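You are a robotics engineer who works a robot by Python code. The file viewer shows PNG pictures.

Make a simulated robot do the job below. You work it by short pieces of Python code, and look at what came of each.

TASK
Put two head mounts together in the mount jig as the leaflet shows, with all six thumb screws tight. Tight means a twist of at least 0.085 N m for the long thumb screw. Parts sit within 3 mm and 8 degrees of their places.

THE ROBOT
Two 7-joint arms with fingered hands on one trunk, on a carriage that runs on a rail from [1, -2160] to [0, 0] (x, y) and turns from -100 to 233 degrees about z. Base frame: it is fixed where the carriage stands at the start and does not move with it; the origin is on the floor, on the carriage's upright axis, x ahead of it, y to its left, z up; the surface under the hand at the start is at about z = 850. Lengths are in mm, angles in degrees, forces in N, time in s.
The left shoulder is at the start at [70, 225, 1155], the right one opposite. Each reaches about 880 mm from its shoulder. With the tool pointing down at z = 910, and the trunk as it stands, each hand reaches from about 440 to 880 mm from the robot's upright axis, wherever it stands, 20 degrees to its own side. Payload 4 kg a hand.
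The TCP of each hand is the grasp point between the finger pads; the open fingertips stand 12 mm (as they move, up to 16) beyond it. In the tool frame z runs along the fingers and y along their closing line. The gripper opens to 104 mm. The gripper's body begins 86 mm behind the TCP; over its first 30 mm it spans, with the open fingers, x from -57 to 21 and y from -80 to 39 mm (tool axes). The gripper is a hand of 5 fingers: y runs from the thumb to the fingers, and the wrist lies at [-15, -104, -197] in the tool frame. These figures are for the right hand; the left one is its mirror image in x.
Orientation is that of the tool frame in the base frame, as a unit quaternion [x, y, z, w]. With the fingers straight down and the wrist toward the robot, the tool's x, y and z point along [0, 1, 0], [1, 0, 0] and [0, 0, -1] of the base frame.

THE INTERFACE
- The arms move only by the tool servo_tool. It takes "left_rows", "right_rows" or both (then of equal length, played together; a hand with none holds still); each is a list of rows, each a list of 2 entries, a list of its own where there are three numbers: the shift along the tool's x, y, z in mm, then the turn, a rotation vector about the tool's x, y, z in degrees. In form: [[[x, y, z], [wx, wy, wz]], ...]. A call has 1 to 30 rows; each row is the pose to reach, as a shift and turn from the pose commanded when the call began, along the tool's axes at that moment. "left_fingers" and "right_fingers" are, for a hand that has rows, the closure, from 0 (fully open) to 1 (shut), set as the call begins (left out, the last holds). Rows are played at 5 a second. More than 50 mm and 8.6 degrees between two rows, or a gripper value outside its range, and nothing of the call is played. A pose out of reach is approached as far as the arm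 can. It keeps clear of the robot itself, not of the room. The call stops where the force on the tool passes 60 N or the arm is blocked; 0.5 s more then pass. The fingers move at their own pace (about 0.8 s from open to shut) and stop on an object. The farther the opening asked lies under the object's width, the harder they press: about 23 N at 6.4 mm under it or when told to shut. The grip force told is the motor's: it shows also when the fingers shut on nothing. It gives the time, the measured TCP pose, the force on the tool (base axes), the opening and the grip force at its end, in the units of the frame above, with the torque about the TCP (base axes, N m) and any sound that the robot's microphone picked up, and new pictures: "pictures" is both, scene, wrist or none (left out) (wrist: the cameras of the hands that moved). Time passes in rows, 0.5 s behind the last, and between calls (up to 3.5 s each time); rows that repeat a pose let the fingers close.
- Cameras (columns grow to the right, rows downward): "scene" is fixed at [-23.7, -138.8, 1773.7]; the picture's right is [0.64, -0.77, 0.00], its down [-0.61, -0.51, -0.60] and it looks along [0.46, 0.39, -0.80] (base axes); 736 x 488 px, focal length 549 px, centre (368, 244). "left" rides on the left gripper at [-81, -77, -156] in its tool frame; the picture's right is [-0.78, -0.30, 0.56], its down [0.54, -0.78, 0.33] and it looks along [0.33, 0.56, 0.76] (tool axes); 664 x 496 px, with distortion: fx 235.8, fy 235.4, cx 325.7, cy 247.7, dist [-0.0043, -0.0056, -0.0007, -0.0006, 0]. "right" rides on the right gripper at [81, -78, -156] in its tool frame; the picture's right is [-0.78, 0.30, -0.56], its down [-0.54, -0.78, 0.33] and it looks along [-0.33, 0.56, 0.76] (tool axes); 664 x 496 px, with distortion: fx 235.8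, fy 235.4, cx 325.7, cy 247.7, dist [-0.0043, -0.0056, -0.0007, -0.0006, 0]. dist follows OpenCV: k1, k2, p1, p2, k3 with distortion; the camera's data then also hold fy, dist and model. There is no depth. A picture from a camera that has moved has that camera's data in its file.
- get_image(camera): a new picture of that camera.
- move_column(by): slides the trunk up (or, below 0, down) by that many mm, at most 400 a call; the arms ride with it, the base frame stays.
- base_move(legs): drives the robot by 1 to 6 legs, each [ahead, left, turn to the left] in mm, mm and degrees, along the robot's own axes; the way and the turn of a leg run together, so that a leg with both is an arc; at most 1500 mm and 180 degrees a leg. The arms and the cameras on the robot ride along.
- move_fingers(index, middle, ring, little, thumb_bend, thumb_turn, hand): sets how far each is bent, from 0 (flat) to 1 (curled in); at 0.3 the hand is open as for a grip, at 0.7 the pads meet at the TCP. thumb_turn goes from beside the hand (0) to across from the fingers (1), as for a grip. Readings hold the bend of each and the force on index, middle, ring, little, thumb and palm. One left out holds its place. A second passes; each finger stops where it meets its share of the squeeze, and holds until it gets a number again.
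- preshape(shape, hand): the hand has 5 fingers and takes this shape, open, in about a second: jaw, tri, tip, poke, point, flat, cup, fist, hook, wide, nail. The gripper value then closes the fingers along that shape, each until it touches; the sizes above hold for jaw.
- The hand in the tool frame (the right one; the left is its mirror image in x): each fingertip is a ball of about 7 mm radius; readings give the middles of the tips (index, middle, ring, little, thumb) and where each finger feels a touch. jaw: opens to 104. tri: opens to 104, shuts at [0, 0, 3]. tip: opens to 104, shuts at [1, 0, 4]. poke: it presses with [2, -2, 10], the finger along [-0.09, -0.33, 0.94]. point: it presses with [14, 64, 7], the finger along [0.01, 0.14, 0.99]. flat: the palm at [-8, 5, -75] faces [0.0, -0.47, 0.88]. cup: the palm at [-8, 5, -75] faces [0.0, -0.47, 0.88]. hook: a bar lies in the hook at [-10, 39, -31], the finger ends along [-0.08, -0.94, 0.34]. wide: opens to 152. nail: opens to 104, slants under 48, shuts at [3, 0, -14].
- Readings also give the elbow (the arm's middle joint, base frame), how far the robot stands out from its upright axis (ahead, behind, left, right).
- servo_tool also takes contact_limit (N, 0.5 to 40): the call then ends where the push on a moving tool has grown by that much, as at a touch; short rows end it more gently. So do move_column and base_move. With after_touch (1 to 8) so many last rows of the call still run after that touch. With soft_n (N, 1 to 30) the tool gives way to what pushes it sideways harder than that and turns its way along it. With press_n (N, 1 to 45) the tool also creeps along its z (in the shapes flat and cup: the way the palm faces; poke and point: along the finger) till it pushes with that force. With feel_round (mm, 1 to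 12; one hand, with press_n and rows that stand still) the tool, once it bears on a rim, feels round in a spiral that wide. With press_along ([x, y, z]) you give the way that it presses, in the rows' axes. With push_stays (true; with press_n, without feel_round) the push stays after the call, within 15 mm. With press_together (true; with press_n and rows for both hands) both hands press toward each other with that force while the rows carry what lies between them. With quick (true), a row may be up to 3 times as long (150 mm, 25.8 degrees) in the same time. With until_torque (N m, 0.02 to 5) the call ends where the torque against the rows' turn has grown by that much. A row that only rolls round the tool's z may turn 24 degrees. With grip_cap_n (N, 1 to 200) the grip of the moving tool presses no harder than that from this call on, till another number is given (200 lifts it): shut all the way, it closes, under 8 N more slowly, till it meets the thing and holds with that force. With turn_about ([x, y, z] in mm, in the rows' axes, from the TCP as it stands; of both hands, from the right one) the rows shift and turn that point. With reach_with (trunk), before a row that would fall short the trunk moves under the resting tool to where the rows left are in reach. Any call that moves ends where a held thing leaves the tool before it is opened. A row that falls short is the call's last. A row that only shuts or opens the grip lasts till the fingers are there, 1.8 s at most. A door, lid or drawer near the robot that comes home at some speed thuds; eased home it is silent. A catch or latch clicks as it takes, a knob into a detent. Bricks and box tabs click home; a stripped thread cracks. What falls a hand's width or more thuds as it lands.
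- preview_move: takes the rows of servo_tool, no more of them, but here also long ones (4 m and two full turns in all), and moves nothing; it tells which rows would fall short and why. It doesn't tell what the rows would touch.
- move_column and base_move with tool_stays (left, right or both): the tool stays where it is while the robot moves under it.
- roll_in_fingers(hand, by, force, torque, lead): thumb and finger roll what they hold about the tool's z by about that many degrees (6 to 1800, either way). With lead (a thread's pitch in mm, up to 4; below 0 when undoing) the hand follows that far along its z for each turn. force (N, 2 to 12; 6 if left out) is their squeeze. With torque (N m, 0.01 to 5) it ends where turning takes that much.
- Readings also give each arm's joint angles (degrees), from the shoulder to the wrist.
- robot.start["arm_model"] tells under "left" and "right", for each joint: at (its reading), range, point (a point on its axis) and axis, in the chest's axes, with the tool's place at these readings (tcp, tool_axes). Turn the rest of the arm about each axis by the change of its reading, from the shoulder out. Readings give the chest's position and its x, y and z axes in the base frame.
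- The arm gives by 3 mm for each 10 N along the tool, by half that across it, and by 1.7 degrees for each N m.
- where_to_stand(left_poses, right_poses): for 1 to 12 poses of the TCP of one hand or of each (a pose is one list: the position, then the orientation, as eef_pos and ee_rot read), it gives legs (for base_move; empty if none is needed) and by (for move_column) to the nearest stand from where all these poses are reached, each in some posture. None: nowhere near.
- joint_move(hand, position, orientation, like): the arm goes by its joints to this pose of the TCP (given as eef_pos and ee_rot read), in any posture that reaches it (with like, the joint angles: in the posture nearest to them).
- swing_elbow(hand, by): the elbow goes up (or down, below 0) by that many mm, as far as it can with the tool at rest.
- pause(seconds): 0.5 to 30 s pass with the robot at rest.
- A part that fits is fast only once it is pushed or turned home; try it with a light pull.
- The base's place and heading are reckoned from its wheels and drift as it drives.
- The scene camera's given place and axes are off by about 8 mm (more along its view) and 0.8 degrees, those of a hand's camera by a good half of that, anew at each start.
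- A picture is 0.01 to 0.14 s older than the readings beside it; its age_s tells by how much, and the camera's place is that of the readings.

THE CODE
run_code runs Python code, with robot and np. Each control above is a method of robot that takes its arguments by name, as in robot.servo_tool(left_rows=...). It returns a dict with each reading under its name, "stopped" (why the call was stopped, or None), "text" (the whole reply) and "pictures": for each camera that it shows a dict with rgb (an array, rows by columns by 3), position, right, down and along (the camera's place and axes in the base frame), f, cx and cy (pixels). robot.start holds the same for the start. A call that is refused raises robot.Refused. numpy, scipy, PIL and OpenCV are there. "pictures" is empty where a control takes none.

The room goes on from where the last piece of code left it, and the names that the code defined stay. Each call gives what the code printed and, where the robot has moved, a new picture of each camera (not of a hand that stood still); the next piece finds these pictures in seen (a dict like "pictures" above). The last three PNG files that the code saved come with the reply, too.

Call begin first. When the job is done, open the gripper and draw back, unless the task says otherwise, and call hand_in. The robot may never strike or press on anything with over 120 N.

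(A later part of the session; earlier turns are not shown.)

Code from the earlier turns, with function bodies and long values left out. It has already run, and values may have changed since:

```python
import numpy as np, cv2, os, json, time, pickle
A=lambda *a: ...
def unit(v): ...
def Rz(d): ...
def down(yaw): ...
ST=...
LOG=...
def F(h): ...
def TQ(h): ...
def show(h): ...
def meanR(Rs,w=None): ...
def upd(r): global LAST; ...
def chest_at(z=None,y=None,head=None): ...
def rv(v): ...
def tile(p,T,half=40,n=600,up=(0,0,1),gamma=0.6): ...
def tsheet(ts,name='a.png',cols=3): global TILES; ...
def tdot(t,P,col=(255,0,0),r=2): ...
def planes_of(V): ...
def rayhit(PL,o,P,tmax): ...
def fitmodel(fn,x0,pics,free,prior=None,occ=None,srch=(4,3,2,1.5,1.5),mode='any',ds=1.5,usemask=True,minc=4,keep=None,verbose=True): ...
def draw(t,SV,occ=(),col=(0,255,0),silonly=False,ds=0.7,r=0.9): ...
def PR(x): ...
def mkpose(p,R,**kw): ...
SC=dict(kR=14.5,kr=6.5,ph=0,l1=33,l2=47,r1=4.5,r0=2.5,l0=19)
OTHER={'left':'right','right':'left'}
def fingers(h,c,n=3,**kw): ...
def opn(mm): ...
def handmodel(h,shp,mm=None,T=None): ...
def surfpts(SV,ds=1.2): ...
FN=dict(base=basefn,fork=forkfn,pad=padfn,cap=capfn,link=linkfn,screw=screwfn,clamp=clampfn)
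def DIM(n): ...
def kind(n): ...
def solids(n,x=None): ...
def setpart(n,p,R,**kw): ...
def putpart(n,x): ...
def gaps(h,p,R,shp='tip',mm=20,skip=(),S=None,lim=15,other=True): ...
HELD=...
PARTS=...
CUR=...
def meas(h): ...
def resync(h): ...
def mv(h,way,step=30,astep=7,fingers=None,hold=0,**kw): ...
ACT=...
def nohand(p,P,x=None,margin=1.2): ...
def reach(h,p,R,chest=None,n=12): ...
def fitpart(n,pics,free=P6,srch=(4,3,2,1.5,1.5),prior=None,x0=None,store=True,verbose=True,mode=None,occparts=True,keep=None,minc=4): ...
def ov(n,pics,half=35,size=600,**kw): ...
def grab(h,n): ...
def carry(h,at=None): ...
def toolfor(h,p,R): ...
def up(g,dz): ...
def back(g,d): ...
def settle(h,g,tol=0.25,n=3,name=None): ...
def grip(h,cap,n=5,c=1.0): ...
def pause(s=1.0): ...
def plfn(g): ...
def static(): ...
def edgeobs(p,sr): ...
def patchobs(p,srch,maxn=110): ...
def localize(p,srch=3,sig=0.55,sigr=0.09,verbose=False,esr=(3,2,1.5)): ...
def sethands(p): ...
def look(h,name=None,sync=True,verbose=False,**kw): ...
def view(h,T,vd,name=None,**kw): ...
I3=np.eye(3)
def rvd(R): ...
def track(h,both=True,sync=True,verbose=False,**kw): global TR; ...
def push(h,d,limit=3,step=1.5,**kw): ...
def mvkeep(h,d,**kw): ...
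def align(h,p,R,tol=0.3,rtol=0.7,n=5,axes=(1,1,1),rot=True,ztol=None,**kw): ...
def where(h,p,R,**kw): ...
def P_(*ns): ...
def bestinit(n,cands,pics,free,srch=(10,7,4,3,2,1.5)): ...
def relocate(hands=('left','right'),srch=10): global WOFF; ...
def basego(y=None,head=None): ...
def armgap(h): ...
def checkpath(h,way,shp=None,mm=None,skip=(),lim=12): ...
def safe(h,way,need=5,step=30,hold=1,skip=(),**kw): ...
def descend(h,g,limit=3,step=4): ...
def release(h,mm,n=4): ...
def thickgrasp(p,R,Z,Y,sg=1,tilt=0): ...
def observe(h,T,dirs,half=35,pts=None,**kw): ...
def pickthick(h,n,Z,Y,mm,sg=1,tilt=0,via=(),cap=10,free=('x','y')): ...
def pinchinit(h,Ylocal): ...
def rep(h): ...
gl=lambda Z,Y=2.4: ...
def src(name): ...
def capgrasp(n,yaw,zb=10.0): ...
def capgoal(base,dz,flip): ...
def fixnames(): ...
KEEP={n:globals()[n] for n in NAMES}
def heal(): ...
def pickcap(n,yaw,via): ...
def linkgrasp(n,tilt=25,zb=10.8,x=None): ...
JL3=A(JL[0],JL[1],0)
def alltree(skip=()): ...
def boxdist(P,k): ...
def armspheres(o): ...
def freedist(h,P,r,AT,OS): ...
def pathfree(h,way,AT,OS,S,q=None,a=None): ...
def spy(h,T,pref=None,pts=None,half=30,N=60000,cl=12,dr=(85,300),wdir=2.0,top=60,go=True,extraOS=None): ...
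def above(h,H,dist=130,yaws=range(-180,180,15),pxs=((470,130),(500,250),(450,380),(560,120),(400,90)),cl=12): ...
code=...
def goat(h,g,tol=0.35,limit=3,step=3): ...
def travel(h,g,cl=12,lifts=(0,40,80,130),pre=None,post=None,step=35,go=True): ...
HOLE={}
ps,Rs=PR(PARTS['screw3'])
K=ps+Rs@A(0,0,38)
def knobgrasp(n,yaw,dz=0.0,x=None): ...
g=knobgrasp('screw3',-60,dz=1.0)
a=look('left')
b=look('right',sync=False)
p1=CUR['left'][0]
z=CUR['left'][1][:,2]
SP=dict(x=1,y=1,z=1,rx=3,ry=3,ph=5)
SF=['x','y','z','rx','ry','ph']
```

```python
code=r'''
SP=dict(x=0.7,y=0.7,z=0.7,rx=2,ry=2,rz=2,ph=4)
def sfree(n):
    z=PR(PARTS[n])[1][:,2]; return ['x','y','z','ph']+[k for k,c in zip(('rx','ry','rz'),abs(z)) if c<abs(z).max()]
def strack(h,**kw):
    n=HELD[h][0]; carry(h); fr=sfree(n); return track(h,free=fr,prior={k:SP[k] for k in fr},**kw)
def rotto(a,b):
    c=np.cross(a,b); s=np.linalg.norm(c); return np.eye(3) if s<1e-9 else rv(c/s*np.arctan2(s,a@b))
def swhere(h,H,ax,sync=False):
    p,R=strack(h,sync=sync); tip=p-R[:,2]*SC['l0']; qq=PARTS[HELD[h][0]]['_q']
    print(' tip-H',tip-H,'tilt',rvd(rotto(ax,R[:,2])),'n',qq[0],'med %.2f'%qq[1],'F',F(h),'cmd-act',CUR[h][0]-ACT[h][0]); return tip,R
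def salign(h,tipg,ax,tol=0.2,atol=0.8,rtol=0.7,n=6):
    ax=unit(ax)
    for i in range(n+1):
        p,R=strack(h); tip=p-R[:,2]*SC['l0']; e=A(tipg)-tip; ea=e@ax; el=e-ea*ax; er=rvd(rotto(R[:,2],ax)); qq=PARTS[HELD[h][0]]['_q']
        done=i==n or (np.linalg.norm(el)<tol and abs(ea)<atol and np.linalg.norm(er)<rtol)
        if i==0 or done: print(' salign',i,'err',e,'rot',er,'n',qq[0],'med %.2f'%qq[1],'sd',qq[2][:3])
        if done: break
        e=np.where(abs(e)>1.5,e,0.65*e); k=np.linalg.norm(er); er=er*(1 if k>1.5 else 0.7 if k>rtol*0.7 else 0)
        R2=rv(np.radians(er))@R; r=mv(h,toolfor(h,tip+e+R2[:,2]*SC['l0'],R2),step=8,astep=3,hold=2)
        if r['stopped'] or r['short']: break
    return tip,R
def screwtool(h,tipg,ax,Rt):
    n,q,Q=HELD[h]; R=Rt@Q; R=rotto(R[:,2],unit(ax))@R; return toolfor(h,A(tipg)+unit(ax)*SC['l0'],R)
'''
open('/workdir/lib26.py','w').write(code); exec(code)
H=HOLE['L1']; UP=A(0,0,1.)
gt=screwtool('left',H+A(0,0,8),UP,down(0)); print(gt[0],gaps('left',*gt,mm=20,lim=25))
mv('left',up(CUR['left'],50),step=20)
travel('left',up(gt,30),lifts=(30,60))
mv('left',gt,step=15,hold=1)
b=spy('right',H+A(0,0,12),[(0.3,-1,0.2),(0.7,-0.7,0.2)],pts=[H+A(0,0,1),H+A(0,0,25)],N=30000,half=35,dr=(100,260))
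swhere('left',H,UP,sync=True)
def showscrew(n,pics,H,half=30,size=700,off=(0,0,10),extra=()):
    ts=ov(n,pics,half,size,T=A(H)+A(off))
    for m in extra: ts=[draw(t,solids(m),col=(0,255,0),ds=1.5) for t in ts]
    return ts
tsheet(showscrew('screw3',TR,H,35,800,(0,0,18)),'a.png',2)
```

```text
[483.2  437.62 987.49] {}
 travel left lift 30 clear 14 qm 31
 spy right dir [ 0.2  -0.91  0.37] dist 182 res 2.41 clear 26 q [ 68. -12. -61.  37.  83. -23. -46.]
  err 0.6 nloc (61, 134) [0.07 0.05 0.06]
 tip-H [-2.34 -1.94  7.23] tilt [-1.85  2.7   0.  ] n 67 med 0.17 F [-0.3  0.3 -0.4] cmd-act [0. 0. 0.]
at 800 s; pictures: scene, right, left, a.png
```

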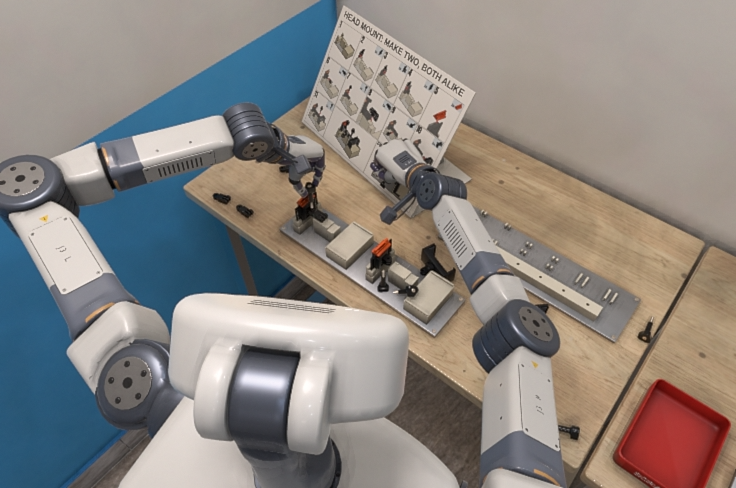

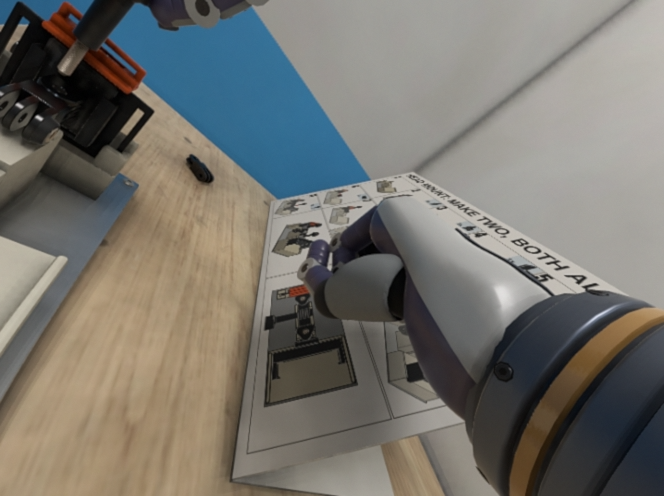

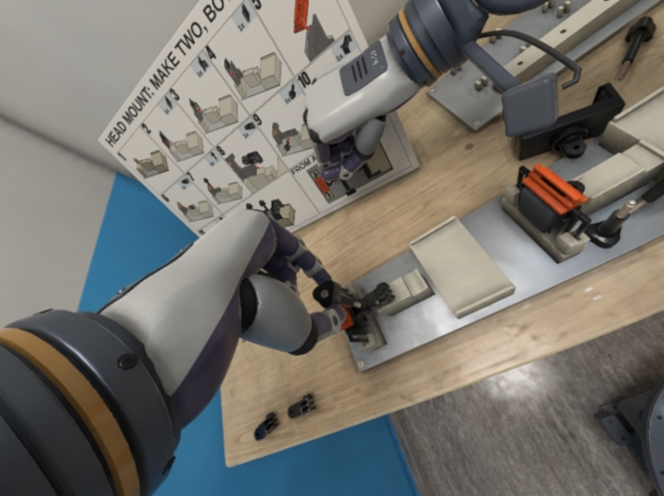

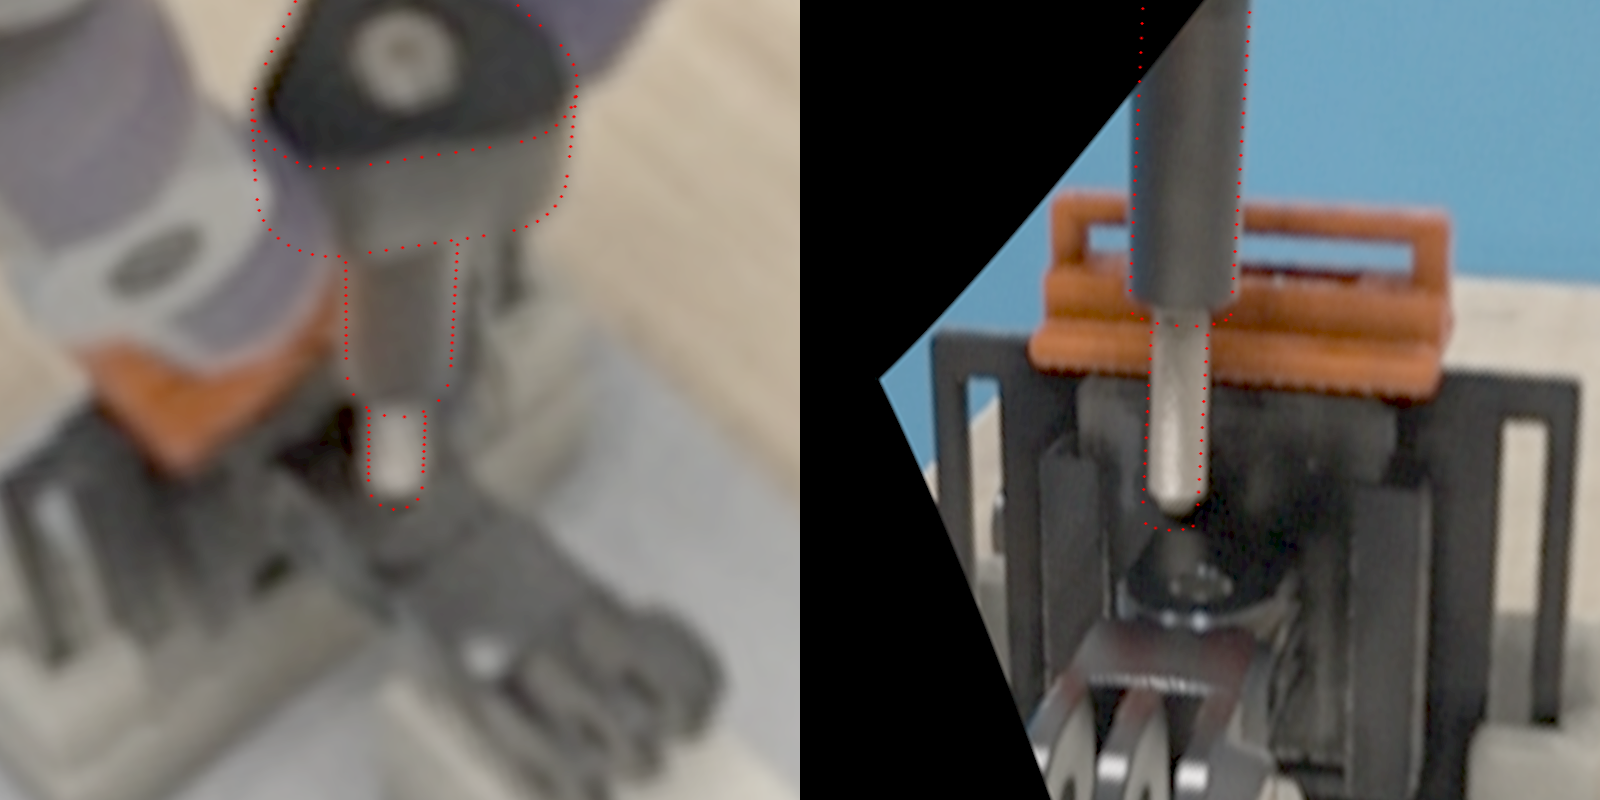

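```python
s=src('fitmodel')[1]
s=s.replace("            elif mode=='dark': ch=G.mean(2)\n","            elif mode in('dark','sil'): ch=G.mean(2)\n")
s=s.replace("            if mode=='any': g=abs(g)\n","""            if mode=='any': g=abs(g)
            if mode=='sil':
                Gg=np.sqrt(G*150+100)
                g=np.sqrt(np.mean([(gaussian_filter1d(sum(map_coordinates(Gg[...,c],[uv[:,1:]+s*n2[:,1:]+k*tg[:,1:],uv[:,:1]+s*n2[:,:1]+k*tg[:,:1]],order=1,mode='nearest') for k in(-1,0,1))/3,2.4,axis=1,order=1)*4)**2 for c in range(3)],0))
""")
code=s+r'''
def fitS(n,pics,free=None,prior=None,srch=(3,2,1.5,1.2),store=True,verbose=True,minc=5):
    p0,Ra=PR(PARTS[n]); x0=mkpose(p0,Ra,**DIM(n)); free=free or sfree(n)
    occ=static()+[V for m in PARTS if m!=n and np.linalg.norm(PR(PARTS[m])[0]-p0)<130 for V in solids(m)]
    dark=[planes_of(V) for m in PARTS if m!=n and kind(m)!='cap' and np.linalg.norm(PR(PARTS[m])[0]-p0)<160 for V in solids(m)]
    def kp(p,P,x):
        o,R=PR(x); t=(P-o)@R[:,2]; dk=rayhit([(N,d+0.6) for N,d in dark],p['position'],P,1e9) if dark else np.zeros(len(P),bool)
        return nohand(p,P)&(t>-16)&((t<-1)|~dk)
    x=fitmodel(FN['screw'],x0,pics,list(free),prior=prior or {k:SP[k] for k in free},occ=occ,srch=srch,mode='sil',ds=1,usemask=False,keep=kp,verbose=False,minc=minc)
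    p,R=PR(x)
    if verbose: print(n,'p',p,'d',p-p0,'rot',A(x['rx'],x['ry'],x['rz']),'ph %.1f'%x['ph'],'sd',A(list(x['_sd'].values())),'n',x['_n'],'med %.2f'%x['_med'])
    if store: putpart(n,x)
    return x
def strack(h,both=True,sync=True,verbose=False,**kw):
    n=HELD[h][0]; a=look(h,sync=sync); carry(h,ACT[h]); pics=[a]
    if both: pics.append(look(OTHER[h],sync=False))
    x=fitS(n,pics,verbose=verbose,**kw); p,R=PR(PARTS[n]); pt,Rt=ACT[h]; HELD[h]=(n,Rt.T@(p-pt),Rt.T@R)
    global TR; TR=pics; PARTS[n]['_q']=(x['_n'],x['_med'],A(list(x['_sd'].values())))
    return p,R
'''
open('/workdir/lib27.py','w').write(code); exec(code); KEEP['fitmodel']=fitmodel
for i in range(2): strack('left',verbose=True)
swhere('left',H,UP,sync=True)
tsheet(showscrew('screw3',TR,H,35,800,(0,0,18)),'a.png',2)
```

```text
screw3 p [483.29 437.24 945.14] d [-0.    0.5  -0.36] rot [ 1.03 -0.4   0.  ] ph -0.5 sd [0.04 0.13 0.25 1.64 0.26 0.1 ] n 116 med 0.25
screw3 p [483.29 437.32 944.95] d [-0.    0.08 -0.19] rot [-0.03 -0.03  0.  ] ph -0.8 sd [0.04 0.13 0.25 1.66 0.25 0.1 ] n 116 med 0.22
 tip-H [-2.18 -1.03  6.72] tilt [-0.85  2.23  0.  ] n 118 med 0.21 F [-0.3  0.3 -0.4] cmd-act [0. 0. 0.]
at 800 s; pictures: a.png
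```

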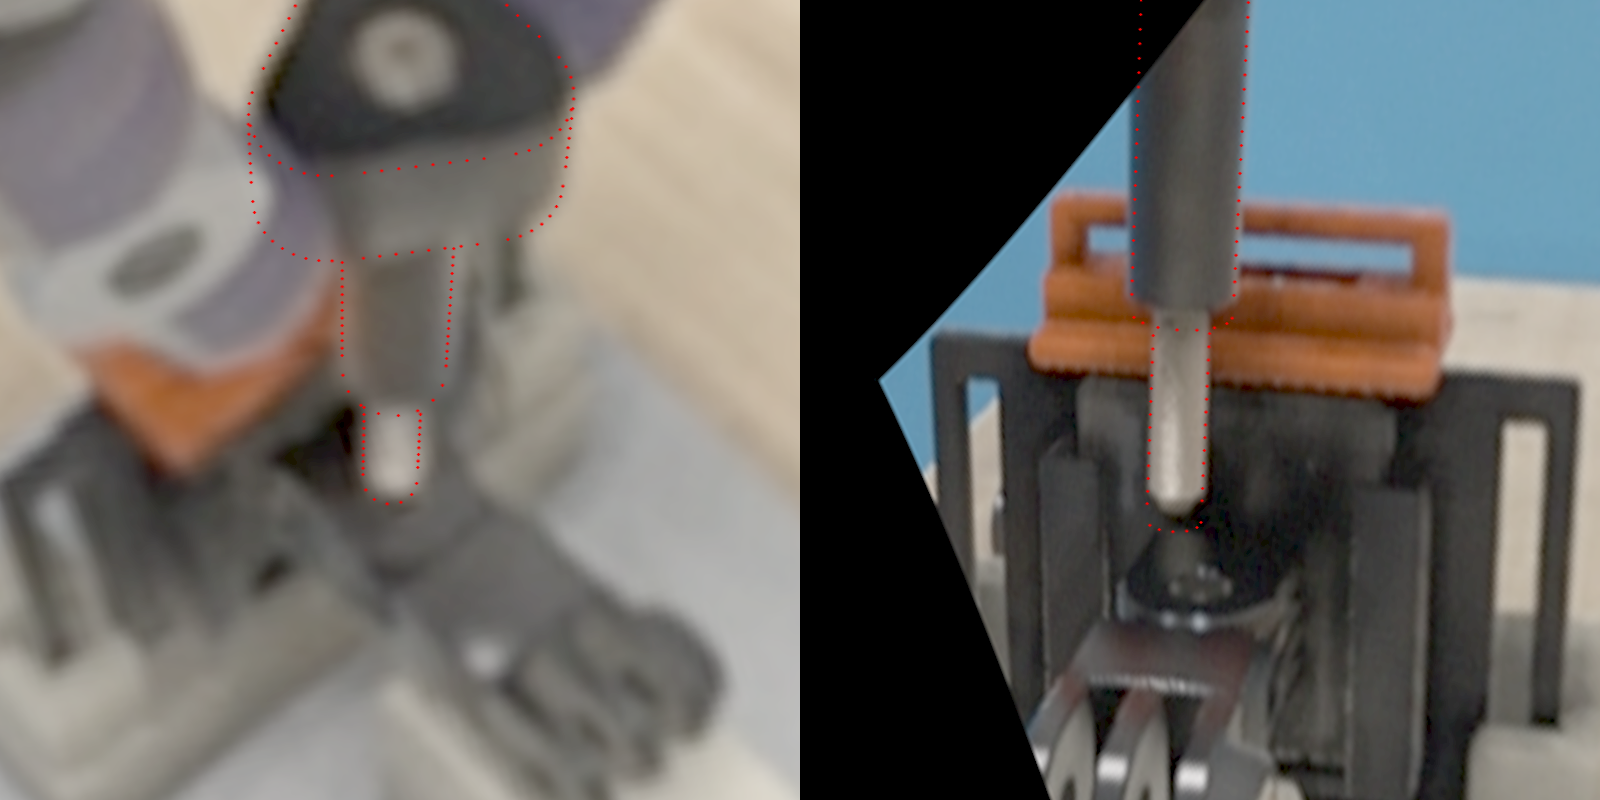

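```python
salign('left',H+A(0,0,1.5),UP,tol=0.25)
ts=showscrew('screw3',TR,H,30,800,(0,0,15))
for t in ts: tdot(t,H+np.c_[2.6*np.cos(np.linspace(0,6.28,20)),2.6*np.sin(np.linspace(0,6.28,20)),np.zeros(20)],(0,255,0),0.9)
tsheet(ts,'a.png',2)
```

```text
salign 0 err [ 2.18  0.99 -5.24] rot [ 0.81 -2.23  0.  ] n 117 med 0.20 sd [0.04 0.13 0.24]
 salign 6 err [-0.03  0.63  0.17] rot [ 0.37 -0.34  0.  ] n 108 med 0.22 sd [0.04 0.13 0.24]
at 805 s; pictures: scene, left, a.png
```

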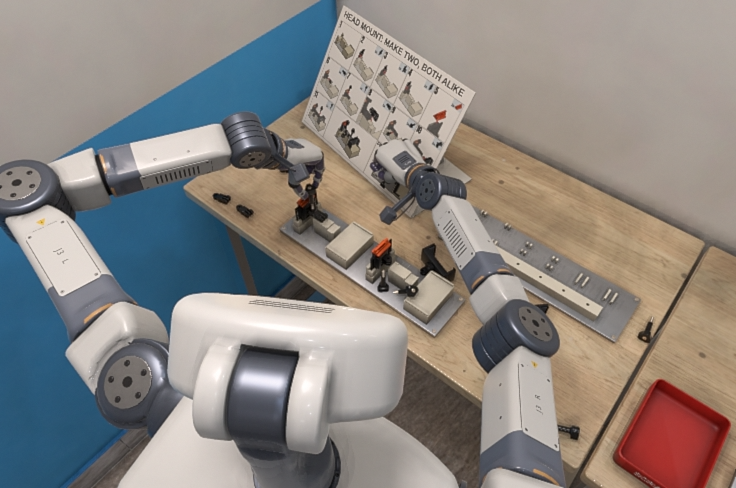

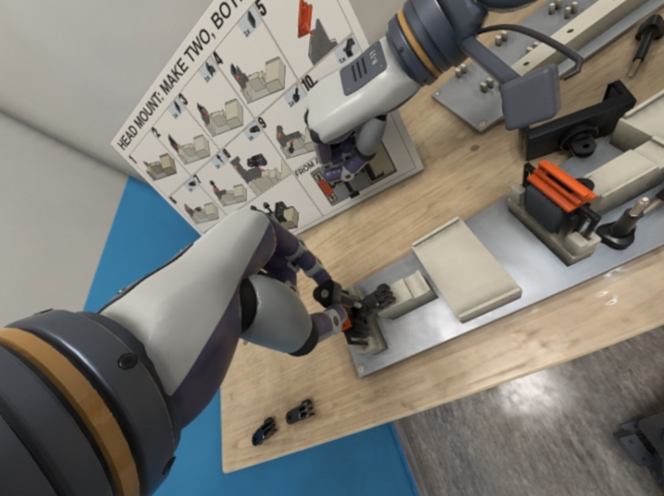

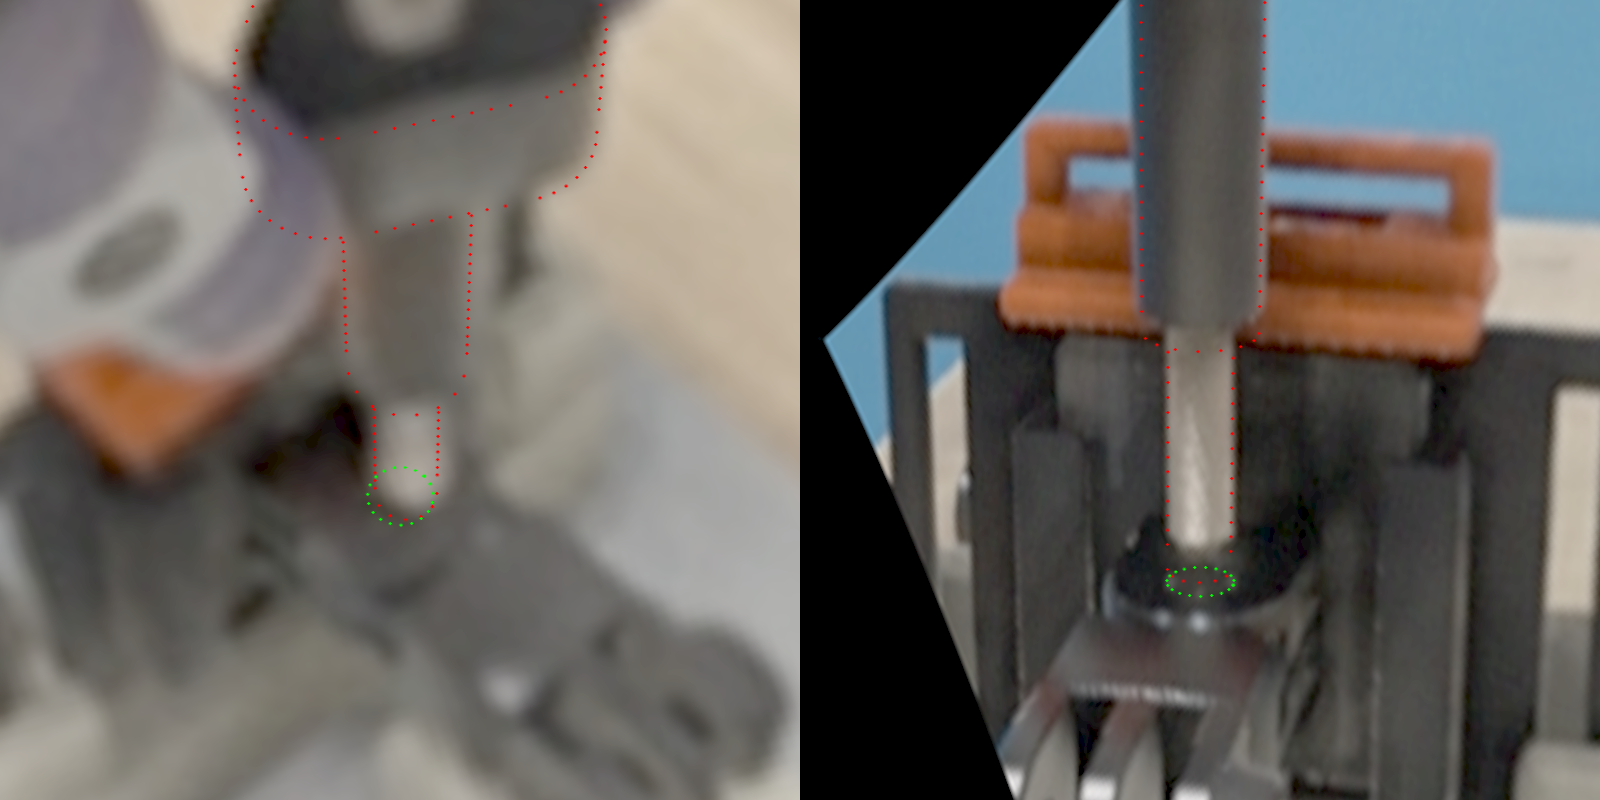

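```python
mv('left',CUR['left'][0]+A(0,0.9,0),hold=2); swhere('left',H,UP)
push('left',(0,0,-9),limit=2.5,step=1.0); swhere('left',H,UP)
ts=showscrew('screw3',TR,H,30,800,(0,0,12))
tsheet(ts,'a.png',2)
```

```text
tip-H [0.35 0.75 1.1 ] tilt [-0.34 -0.35  0.  ] n 108 med 0.17 F [-0.4 -0.4 -0.7] cmd-act [-0.08 -0.44  0.05]
 push moved [-1.39  0.71 -8.18] F [-0.8  0.6 -0.7] T [-0.02  0.    0.  ] stop None open 20.7
 tip-H [ 0.63  0.53 -6.93] tilt [-0.49 -1.06  0.  ] n 85 med 0.26 F [-0.8  0.6 -0.7] cmd-act [ 0.26 -0.24 -0.94]
at 807 s; pictures: scene, left, a.png
```

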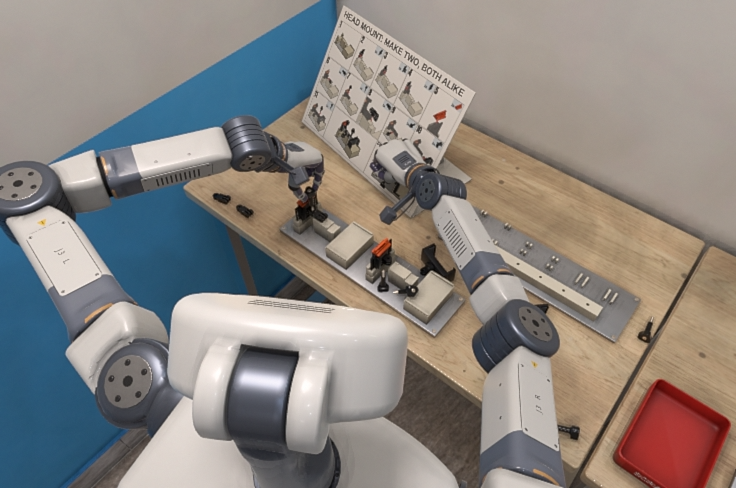

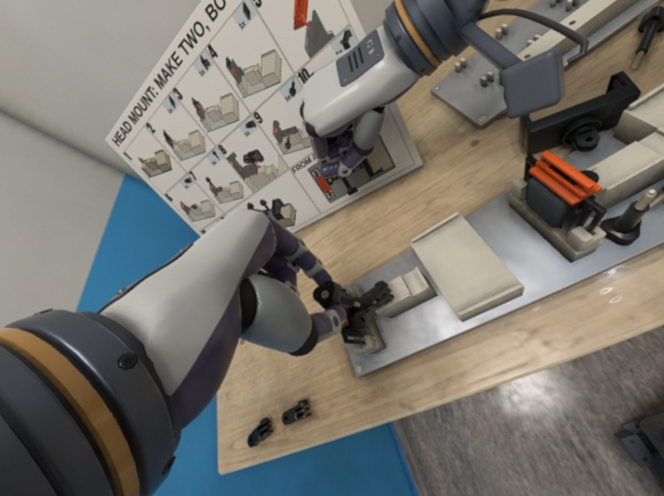

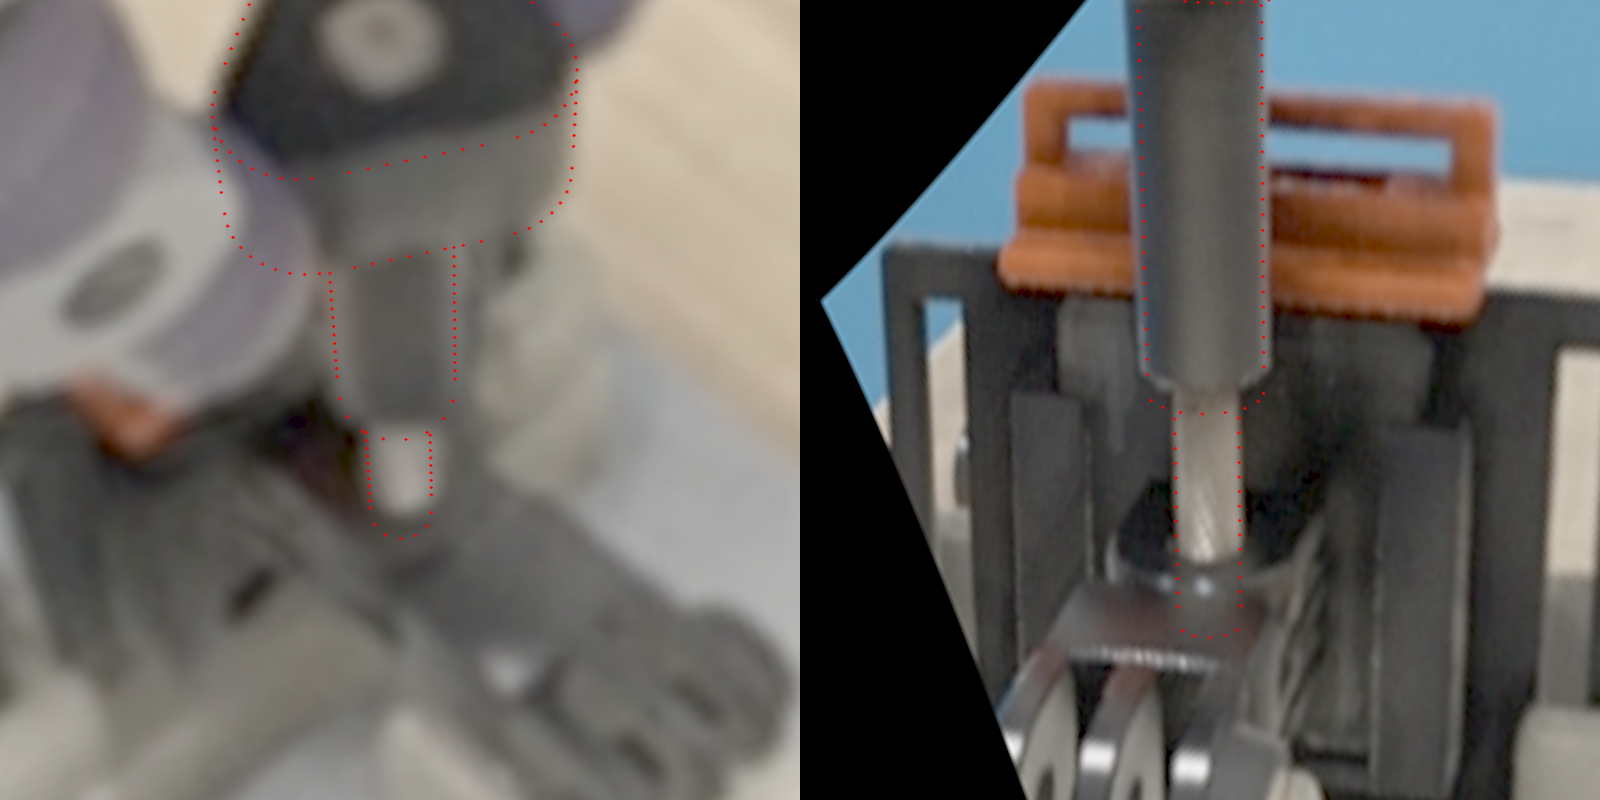

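```python
push('left',(-0.3,0,-14),limit=3,step=1.0); swhere('left',H,UP)
print(ST['left_fingertips'],CUR['left'][0],ACT['left'][0],HELD['left'][1])
ts=showscrew('screw3',TR,H,36,800,(0,0,20))
tsheet(ts,'a.png',2)
```

```text
>> stopped in row 15 (left hand): the force on the tool changed by as much as was asked; the commanded pose now lies on the row's line, as far along as the tool got
 push moved [-1.1  -0.29 -9.99] F [ 0.5 -0.4  0.4] T [0.01 0.05 0.02] stop stopped in row 15 (left hand): the force on the tool changed by as much as was asked; the commanded pose now lies on the row's line, as far along as the tool got open 20.9
 tip-H [  0.14  -0.27 -17.  ] tilt [-0.83  0.01  0.  ] n 53 med 0.22 F [ 0.5 -0.4  0.4] cmd-act [-1.07  0.19 -0.01]
[[-0.2, 16.0, 3.0], [7.3, -1.7, -59.4], [25.5, -3.7, -66.1], [37.5, -4.8, -70.0], [-0.3, -15.8, 2.3]] [481.02 436.9  963.84] [482.09 436.71 963.86] [ 1.21  1.61 42.63]
at 811 s; pictures: scene, left, a.png
```

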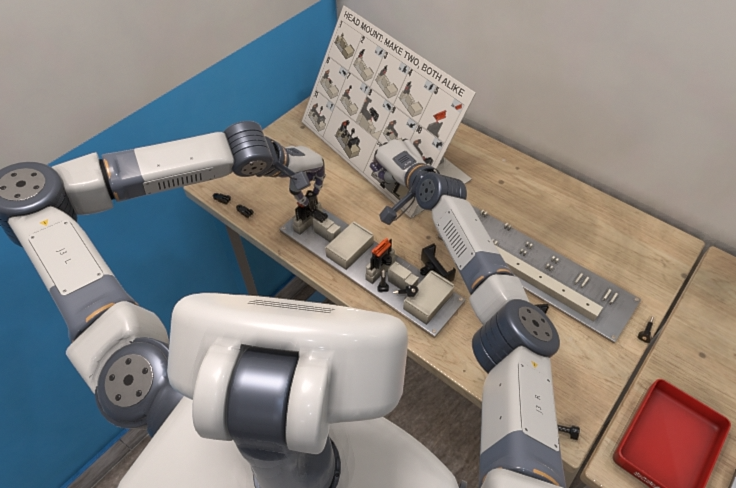

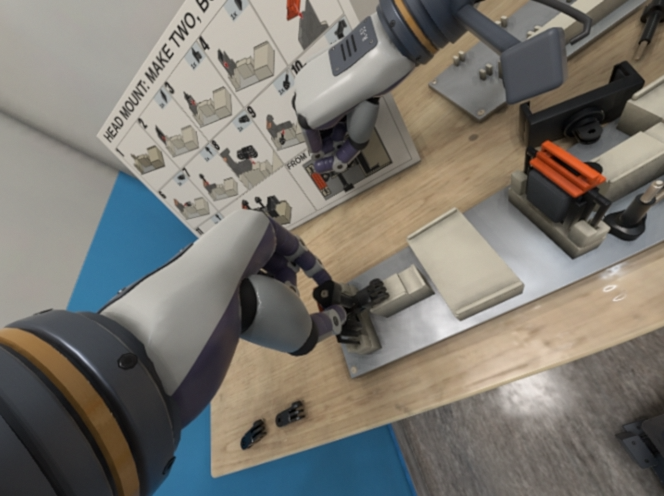

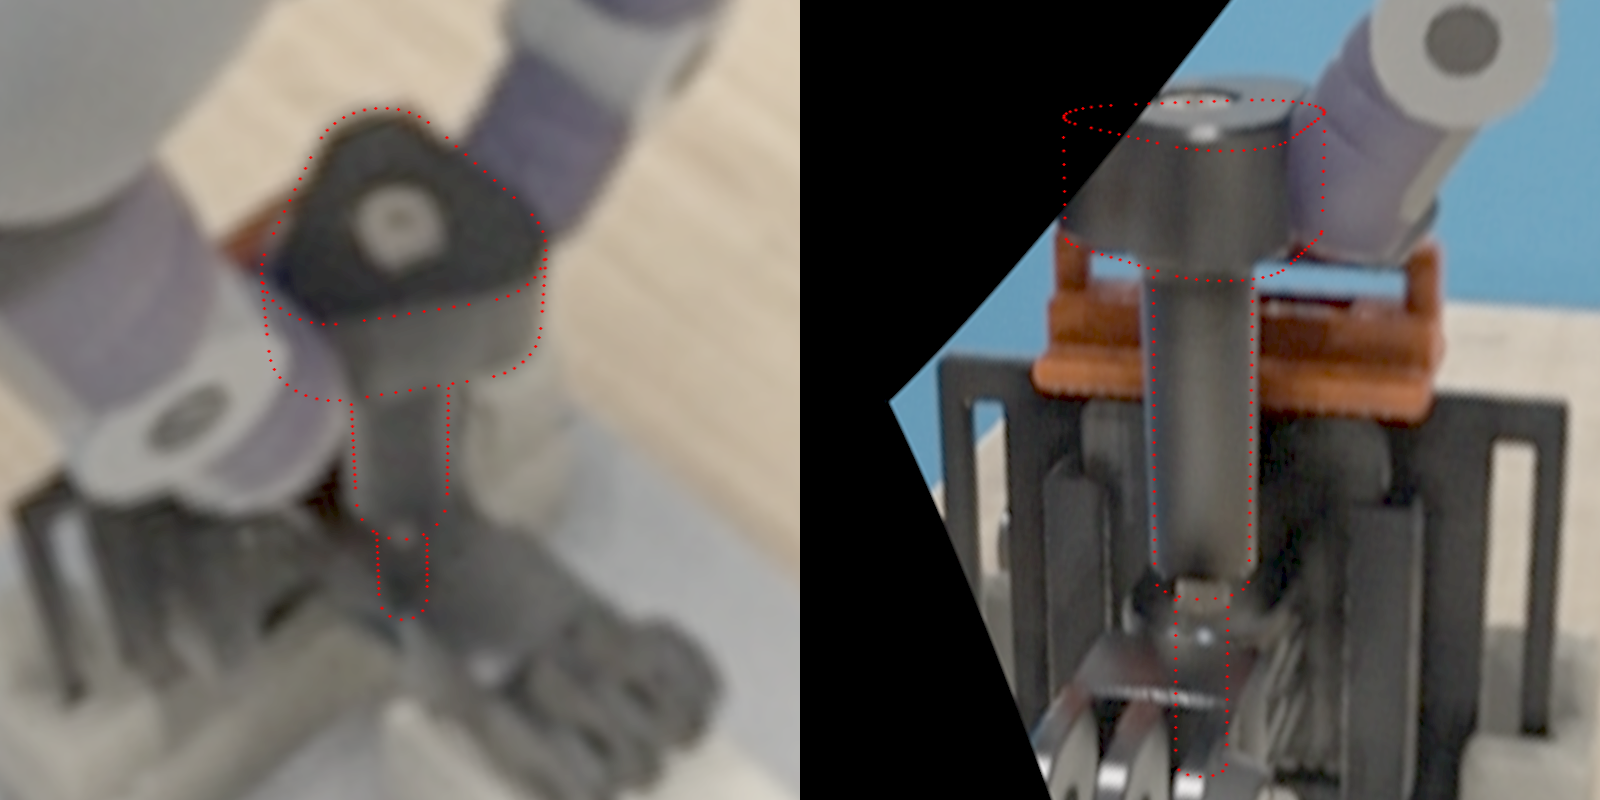

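```python
SC['r1']=4.8
release('left',28)
gk=(A(H[0]-0.5,H[1]+0.4,965.3),down(0))
mv('left',gk,step=3,hold=1); a=goat('left',gk,tol=0.45); b0=look('right',sync=False)
def roll(h,by,**kw):
    t0=ST['time']; r=upd(robot.roll_in_fingers(hand=h,by=float(by),**kw)); resync(h)
    print(' roll dt %.0f'%(ST['time']-t0),'F',F(h),'T',TQ(h),'open',ST[h+'_opening'],'p',CUR[h][0],{k:v for k,v in r.items() if k not in LOG[0] and 'joints' not in k and k not in('text','pictures','short')}); return r
r=roll('left',720,force=6.,torque=0.05,lead=0.8); print(r['text'][:200]); print(r['text'][-500:])
a=look('left'); b=look('right',sync=False)
tsheet([tile(q,H+A(0,0,22),34,620,gamma=0.5) for q in (b0,b,a)],'a.png',3)
```

```text
at goal err (tool axes) [ 0.16 -0.14  0.42] rot [-0.03 -0.15  0.2 ] F [ 0.5 -0.1 -0.1]
  >> fingers rolled: 718.0 | strokes: 19
 roll dt 40 F [-0.3  0.8  0.3] T [0.02 0.   0.  ] open 29.9 p [483.46 438.35 963.85] {'left_mean force': [-0.14, 0.09, 0.29], 'right_mean force': [0.09, 0.19, 0.0], 'fingers rolled': 718.0, 'strokes': 19}
time: 855.0
left_eef_pos: [484.7, 438.6, 964.3]
left_ee_rot: [0.706, 0.708, 0.001, 0.0]
left_wrist_force: [-0.3, 0.8, 0.3]
left_mean force: [-0.14, 0.09, 0.29]
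left_wrist_torque: [0.02, 0.0, 0.0]
left
ht_fingertips: [[5.2, -5.1, -57.3], [-9.7, -7.9, -58.2], [-25.7, -8.6, -62.8], [-37.2, -10.2, -66.9], [19.8, 18.0, -20.5]]
right_joint angles: [70.1, -11.0, -68.4, 37.3, 90.2, -20.1, -45.5]
right_elbow: [403.6, -57.0, 1052.2]
trunk travel left (down, up): [-653.0, 287.0]
robot x, y, heading: [0.6, -0.0, 12.3]
stands out: [761.0, 627.0, 610.0, 2353.0]
chest position: [-0.7, -0.3, 1157.7]
chest axes: [[0.9772, 0.2123, 0.0], [-0.2123, 0.9772, 0.0], [0.0, 0.0, 1.0]]
fingers rolled: 718.0
strokes: 19
at 855 s; pictures: scene, left, a.png
```

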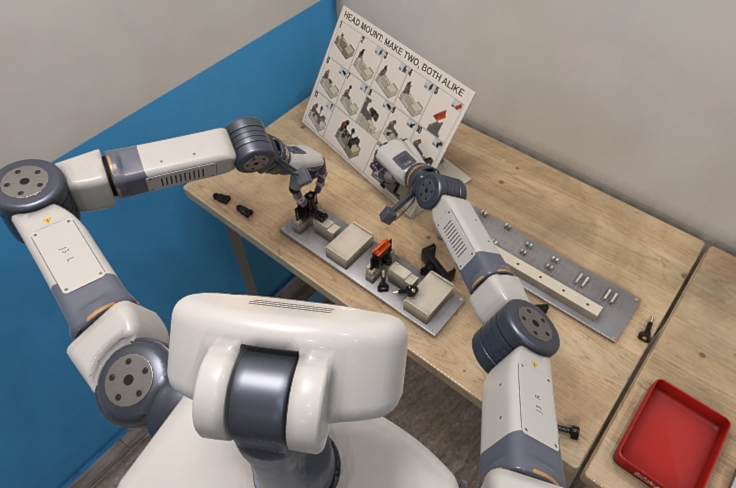

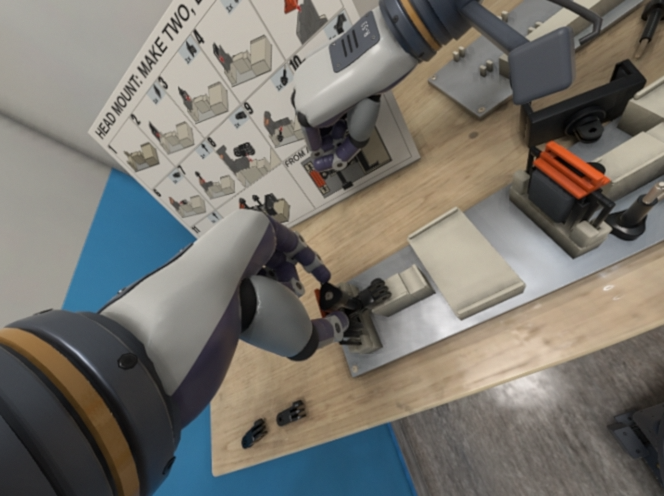

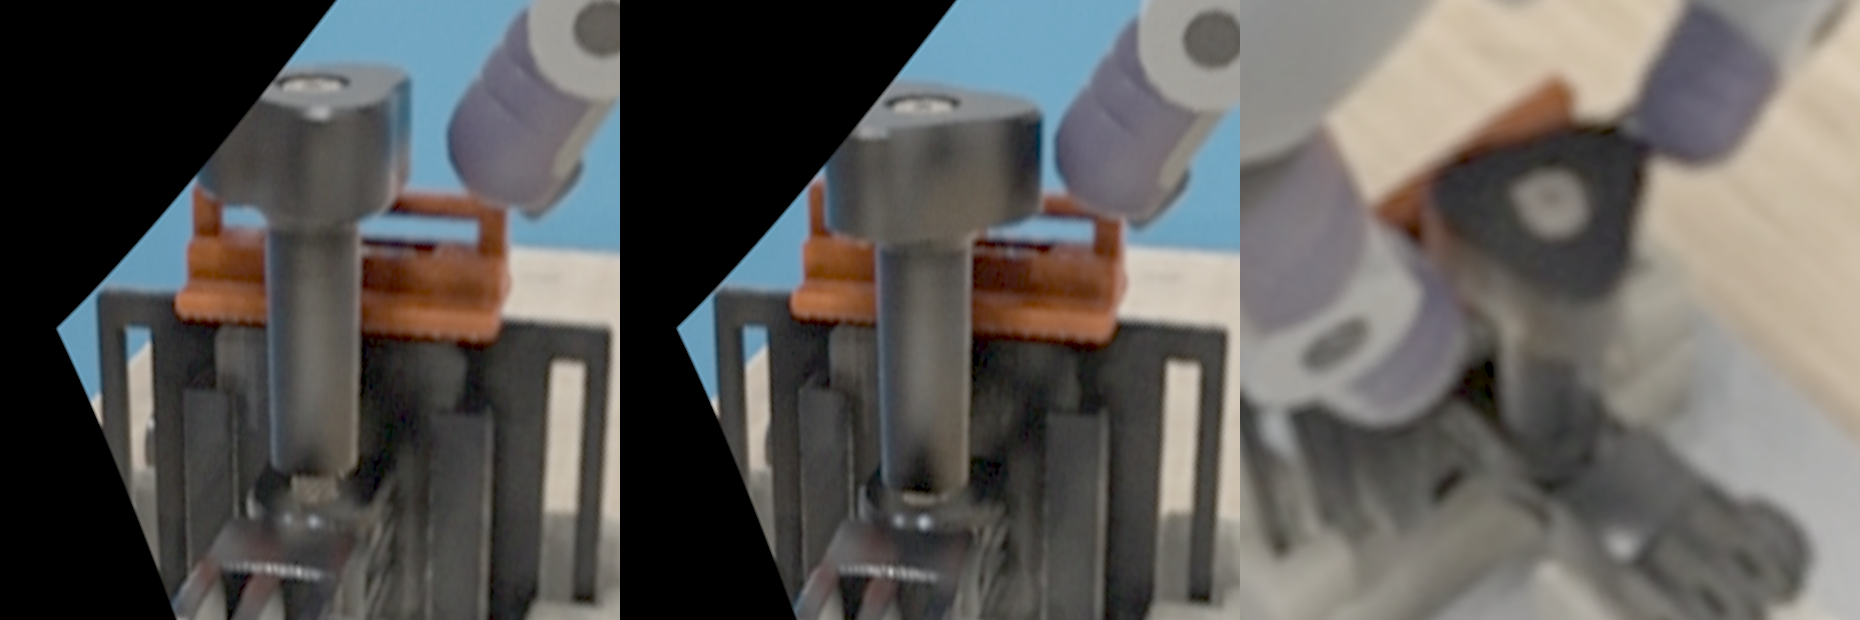

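```python
r=roll('left',1100,force=6.,torque=0.05,lead=0.8)
a=look('left'); b1=look('right',sync=False)
tsheet([tile(q,H+A(0,0,22),34,620,gamma=0.5) for q in (b,b1,a)],'a.png',3)
```

```text
>> heard: pop | fingers rolled: 358.0 | strokes: 9 | stopped: the twist at the wrist rose to the torque asked for
 roll dt 21 F [-0.1 -0.3  0.3] T [ 0.02 -0.01  0.01] open 28.1 p [483.3  438.34 961.95] {'left_mean force': [0.19, -0.11, 0.03], 'right_mean force': [-0.02, 0.06, 0.1], 'heard': 'pop', 'fingers rolled': 358.0, 'strokes': 9}
at 876 s; pictures: scene, a.png
```

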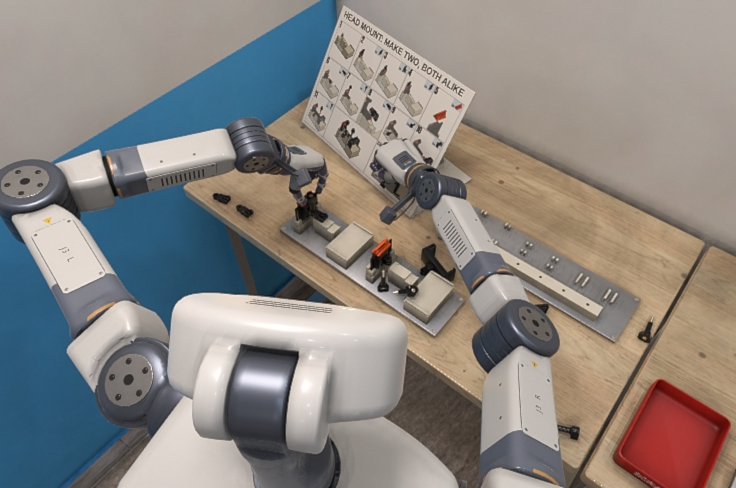

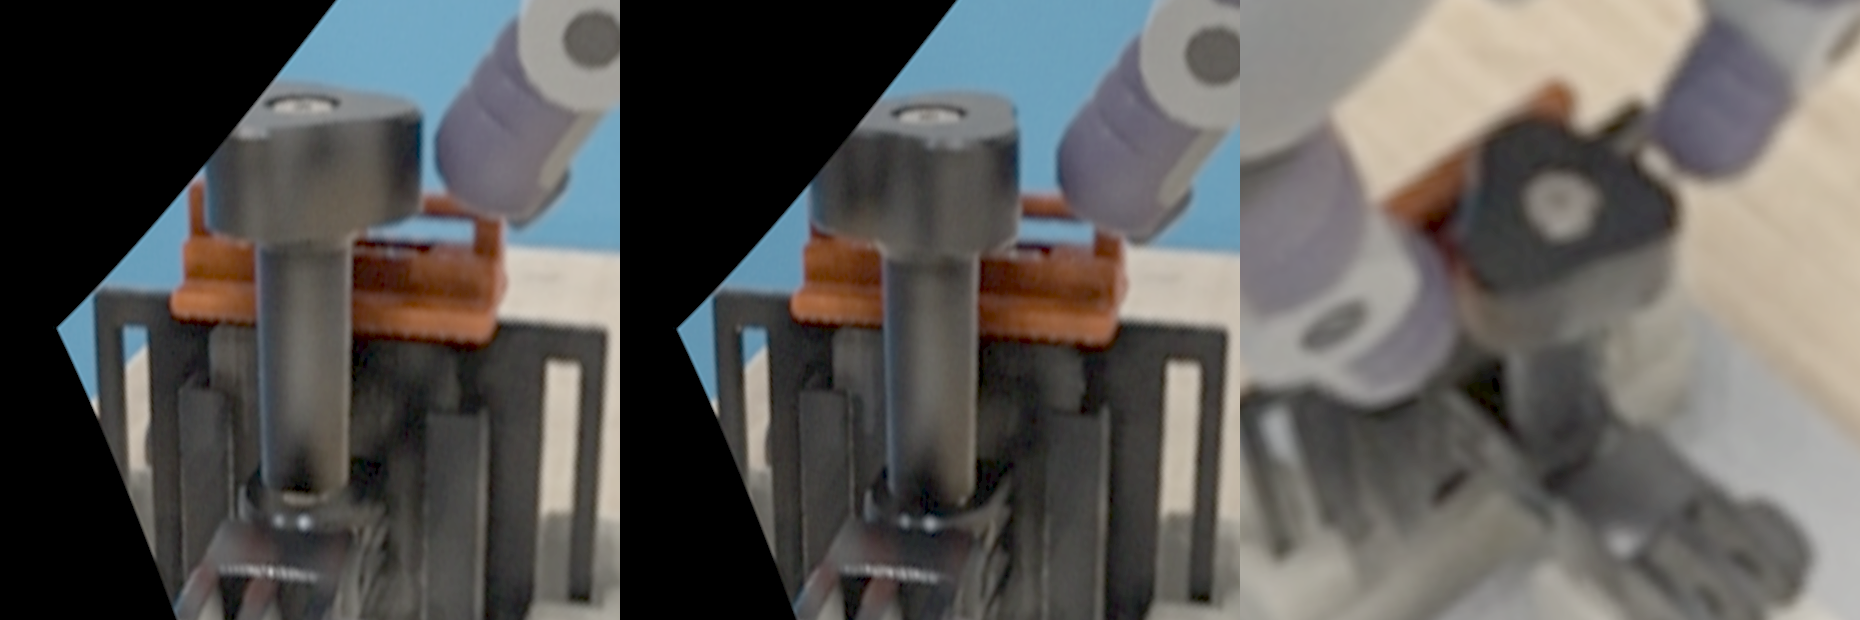

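```python
print(PR(PARTS['cap1'])[0]-JL3)
setpart('screw3',H+A(0,0,0.2),I3)
best=None
for ph in (0,30,60,90):
    setpart('screw3',H+A(0,0,0.2),Rz(ph)); x=fitS('screw3',[a,b1],prior=dict(x=0.7,y=0.7,z=1,rx=2,ry=2,ph=20),store=False)
    if best is None or x['_n']/(0.15+x['_med'])>best[0]: best=(x['_n']/(0.15+x['_med']),x)
putpart('screw3',best[1])
for nm,q in (('before',b0),('mid',b),('now',b1)):
    x=fitpart('cap1',[q],free=['x','z','ry'],store=False,prior=dict(x=1,z=1,ry=2))
mv('left',up(CUR['left'],35),step=10,hold=1)
a2=look('left'); b2=look('right',sync=False)
fitpart('cap1',[a2,b2],prior=dict(x=1,y=1,z=1.5,rx=3,ry=2,rz=2))
print(PR(PARTS['cap1'])[0]-JL3,rvd(PR(PARTS['cap1'])[1]@Rz(180)))
fitpart('link1',[a2,b2],free=['x','y','z','rz','rx'],prior=dict(x=1,y=1,z=0.5,rz=2,rx=1)); print(PR(PARTS['link1'])[0]-JL3,rvd(PR(PARTS['link1'])[1]))
tsheet([draw(draw(t,solids('link1'),col=(0,255,0),ds=1.5),solids('screw3'),col=(255,0,0),ds=1.5) for t in ov('cap1',[a2,b2],42,900,T=H+A(0,0,15))],'a.png',2)
```

```text
[  0.09  -0.7  936.07]
screw3 p [484.86 438.27 918.49] d [ 0.14  0.21 -0.71] rot [-0.61  0.36  0.  ] ph -1.1 sd [0.54 0.58 0.16 3.68 0.49 0.68] n 24 med 0.22
screw3 p [484.64 437.92 918.17] d [-0.08 -0.14 -1.03] rot [0.24 0.48 0.  ] ph 39.1 sd [0.47 0.46 0.12 1.13 0.66 0.74] n 62 med 0.18
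screw3 p [484.52 437.65 918.3 ] d [-0.2  -0.41 -0.9 ] rot [-0.15  0.67  0.  ] ph 9.2 sd [0.45 0.45 0.12 1.04 0.66 0.73] n 63 med 0.19
screw3 p [484.45 438.07 918.77] d [-0.27  0.01 -0.43] rot [0.76 0.75 0.  ] ph -17.6 sd [0.46 0.44 0.12 0.78 0.65 0.67] n 63 med 0.16
cap1 p [485.16 454.56 936.42] d [0.41 0.   0.36] rot [ 0.   -0.02  0.  ] sd [0.04 0.04 0.19] n 91 med 0.17
cap1 p [484.64 454.56 936.37] d [-0.12  0.    0.3 ] rot [0.   0.35 0.  ] sd [0.04 0.05 0.19] n 88 med 0.21
cap1 p [484.66 454.56 936.11] d [-0.1   0.    0.04] rot [0.   0.22 0.  ] sd [0.04 0.05 0.21] n 69 med 0.14
cap1 p [484.51 455.05 935.99] d [-0.25  0.49 -0.08] rot [ 0.57  0.2  -0.01] sd [0.04 0.12 0.07 0.59 0.23 0.38] n 161 med 0.21
[ -0.16  -0.2  935.99] [1.26 0.21 0.98]
link1 p [484.68 424.16 911.64] d [ 0.05 -0.41 -0.13] rot [-0.13  0.    1.4 ] sd [0.12 0.12 0.24 0.4  0.88] n 112 med 0.21
[  0.01 -31.1  911.64] [-0.59 -1.29  2.16]
at 877 s; pictures: scene, left, a.png
```

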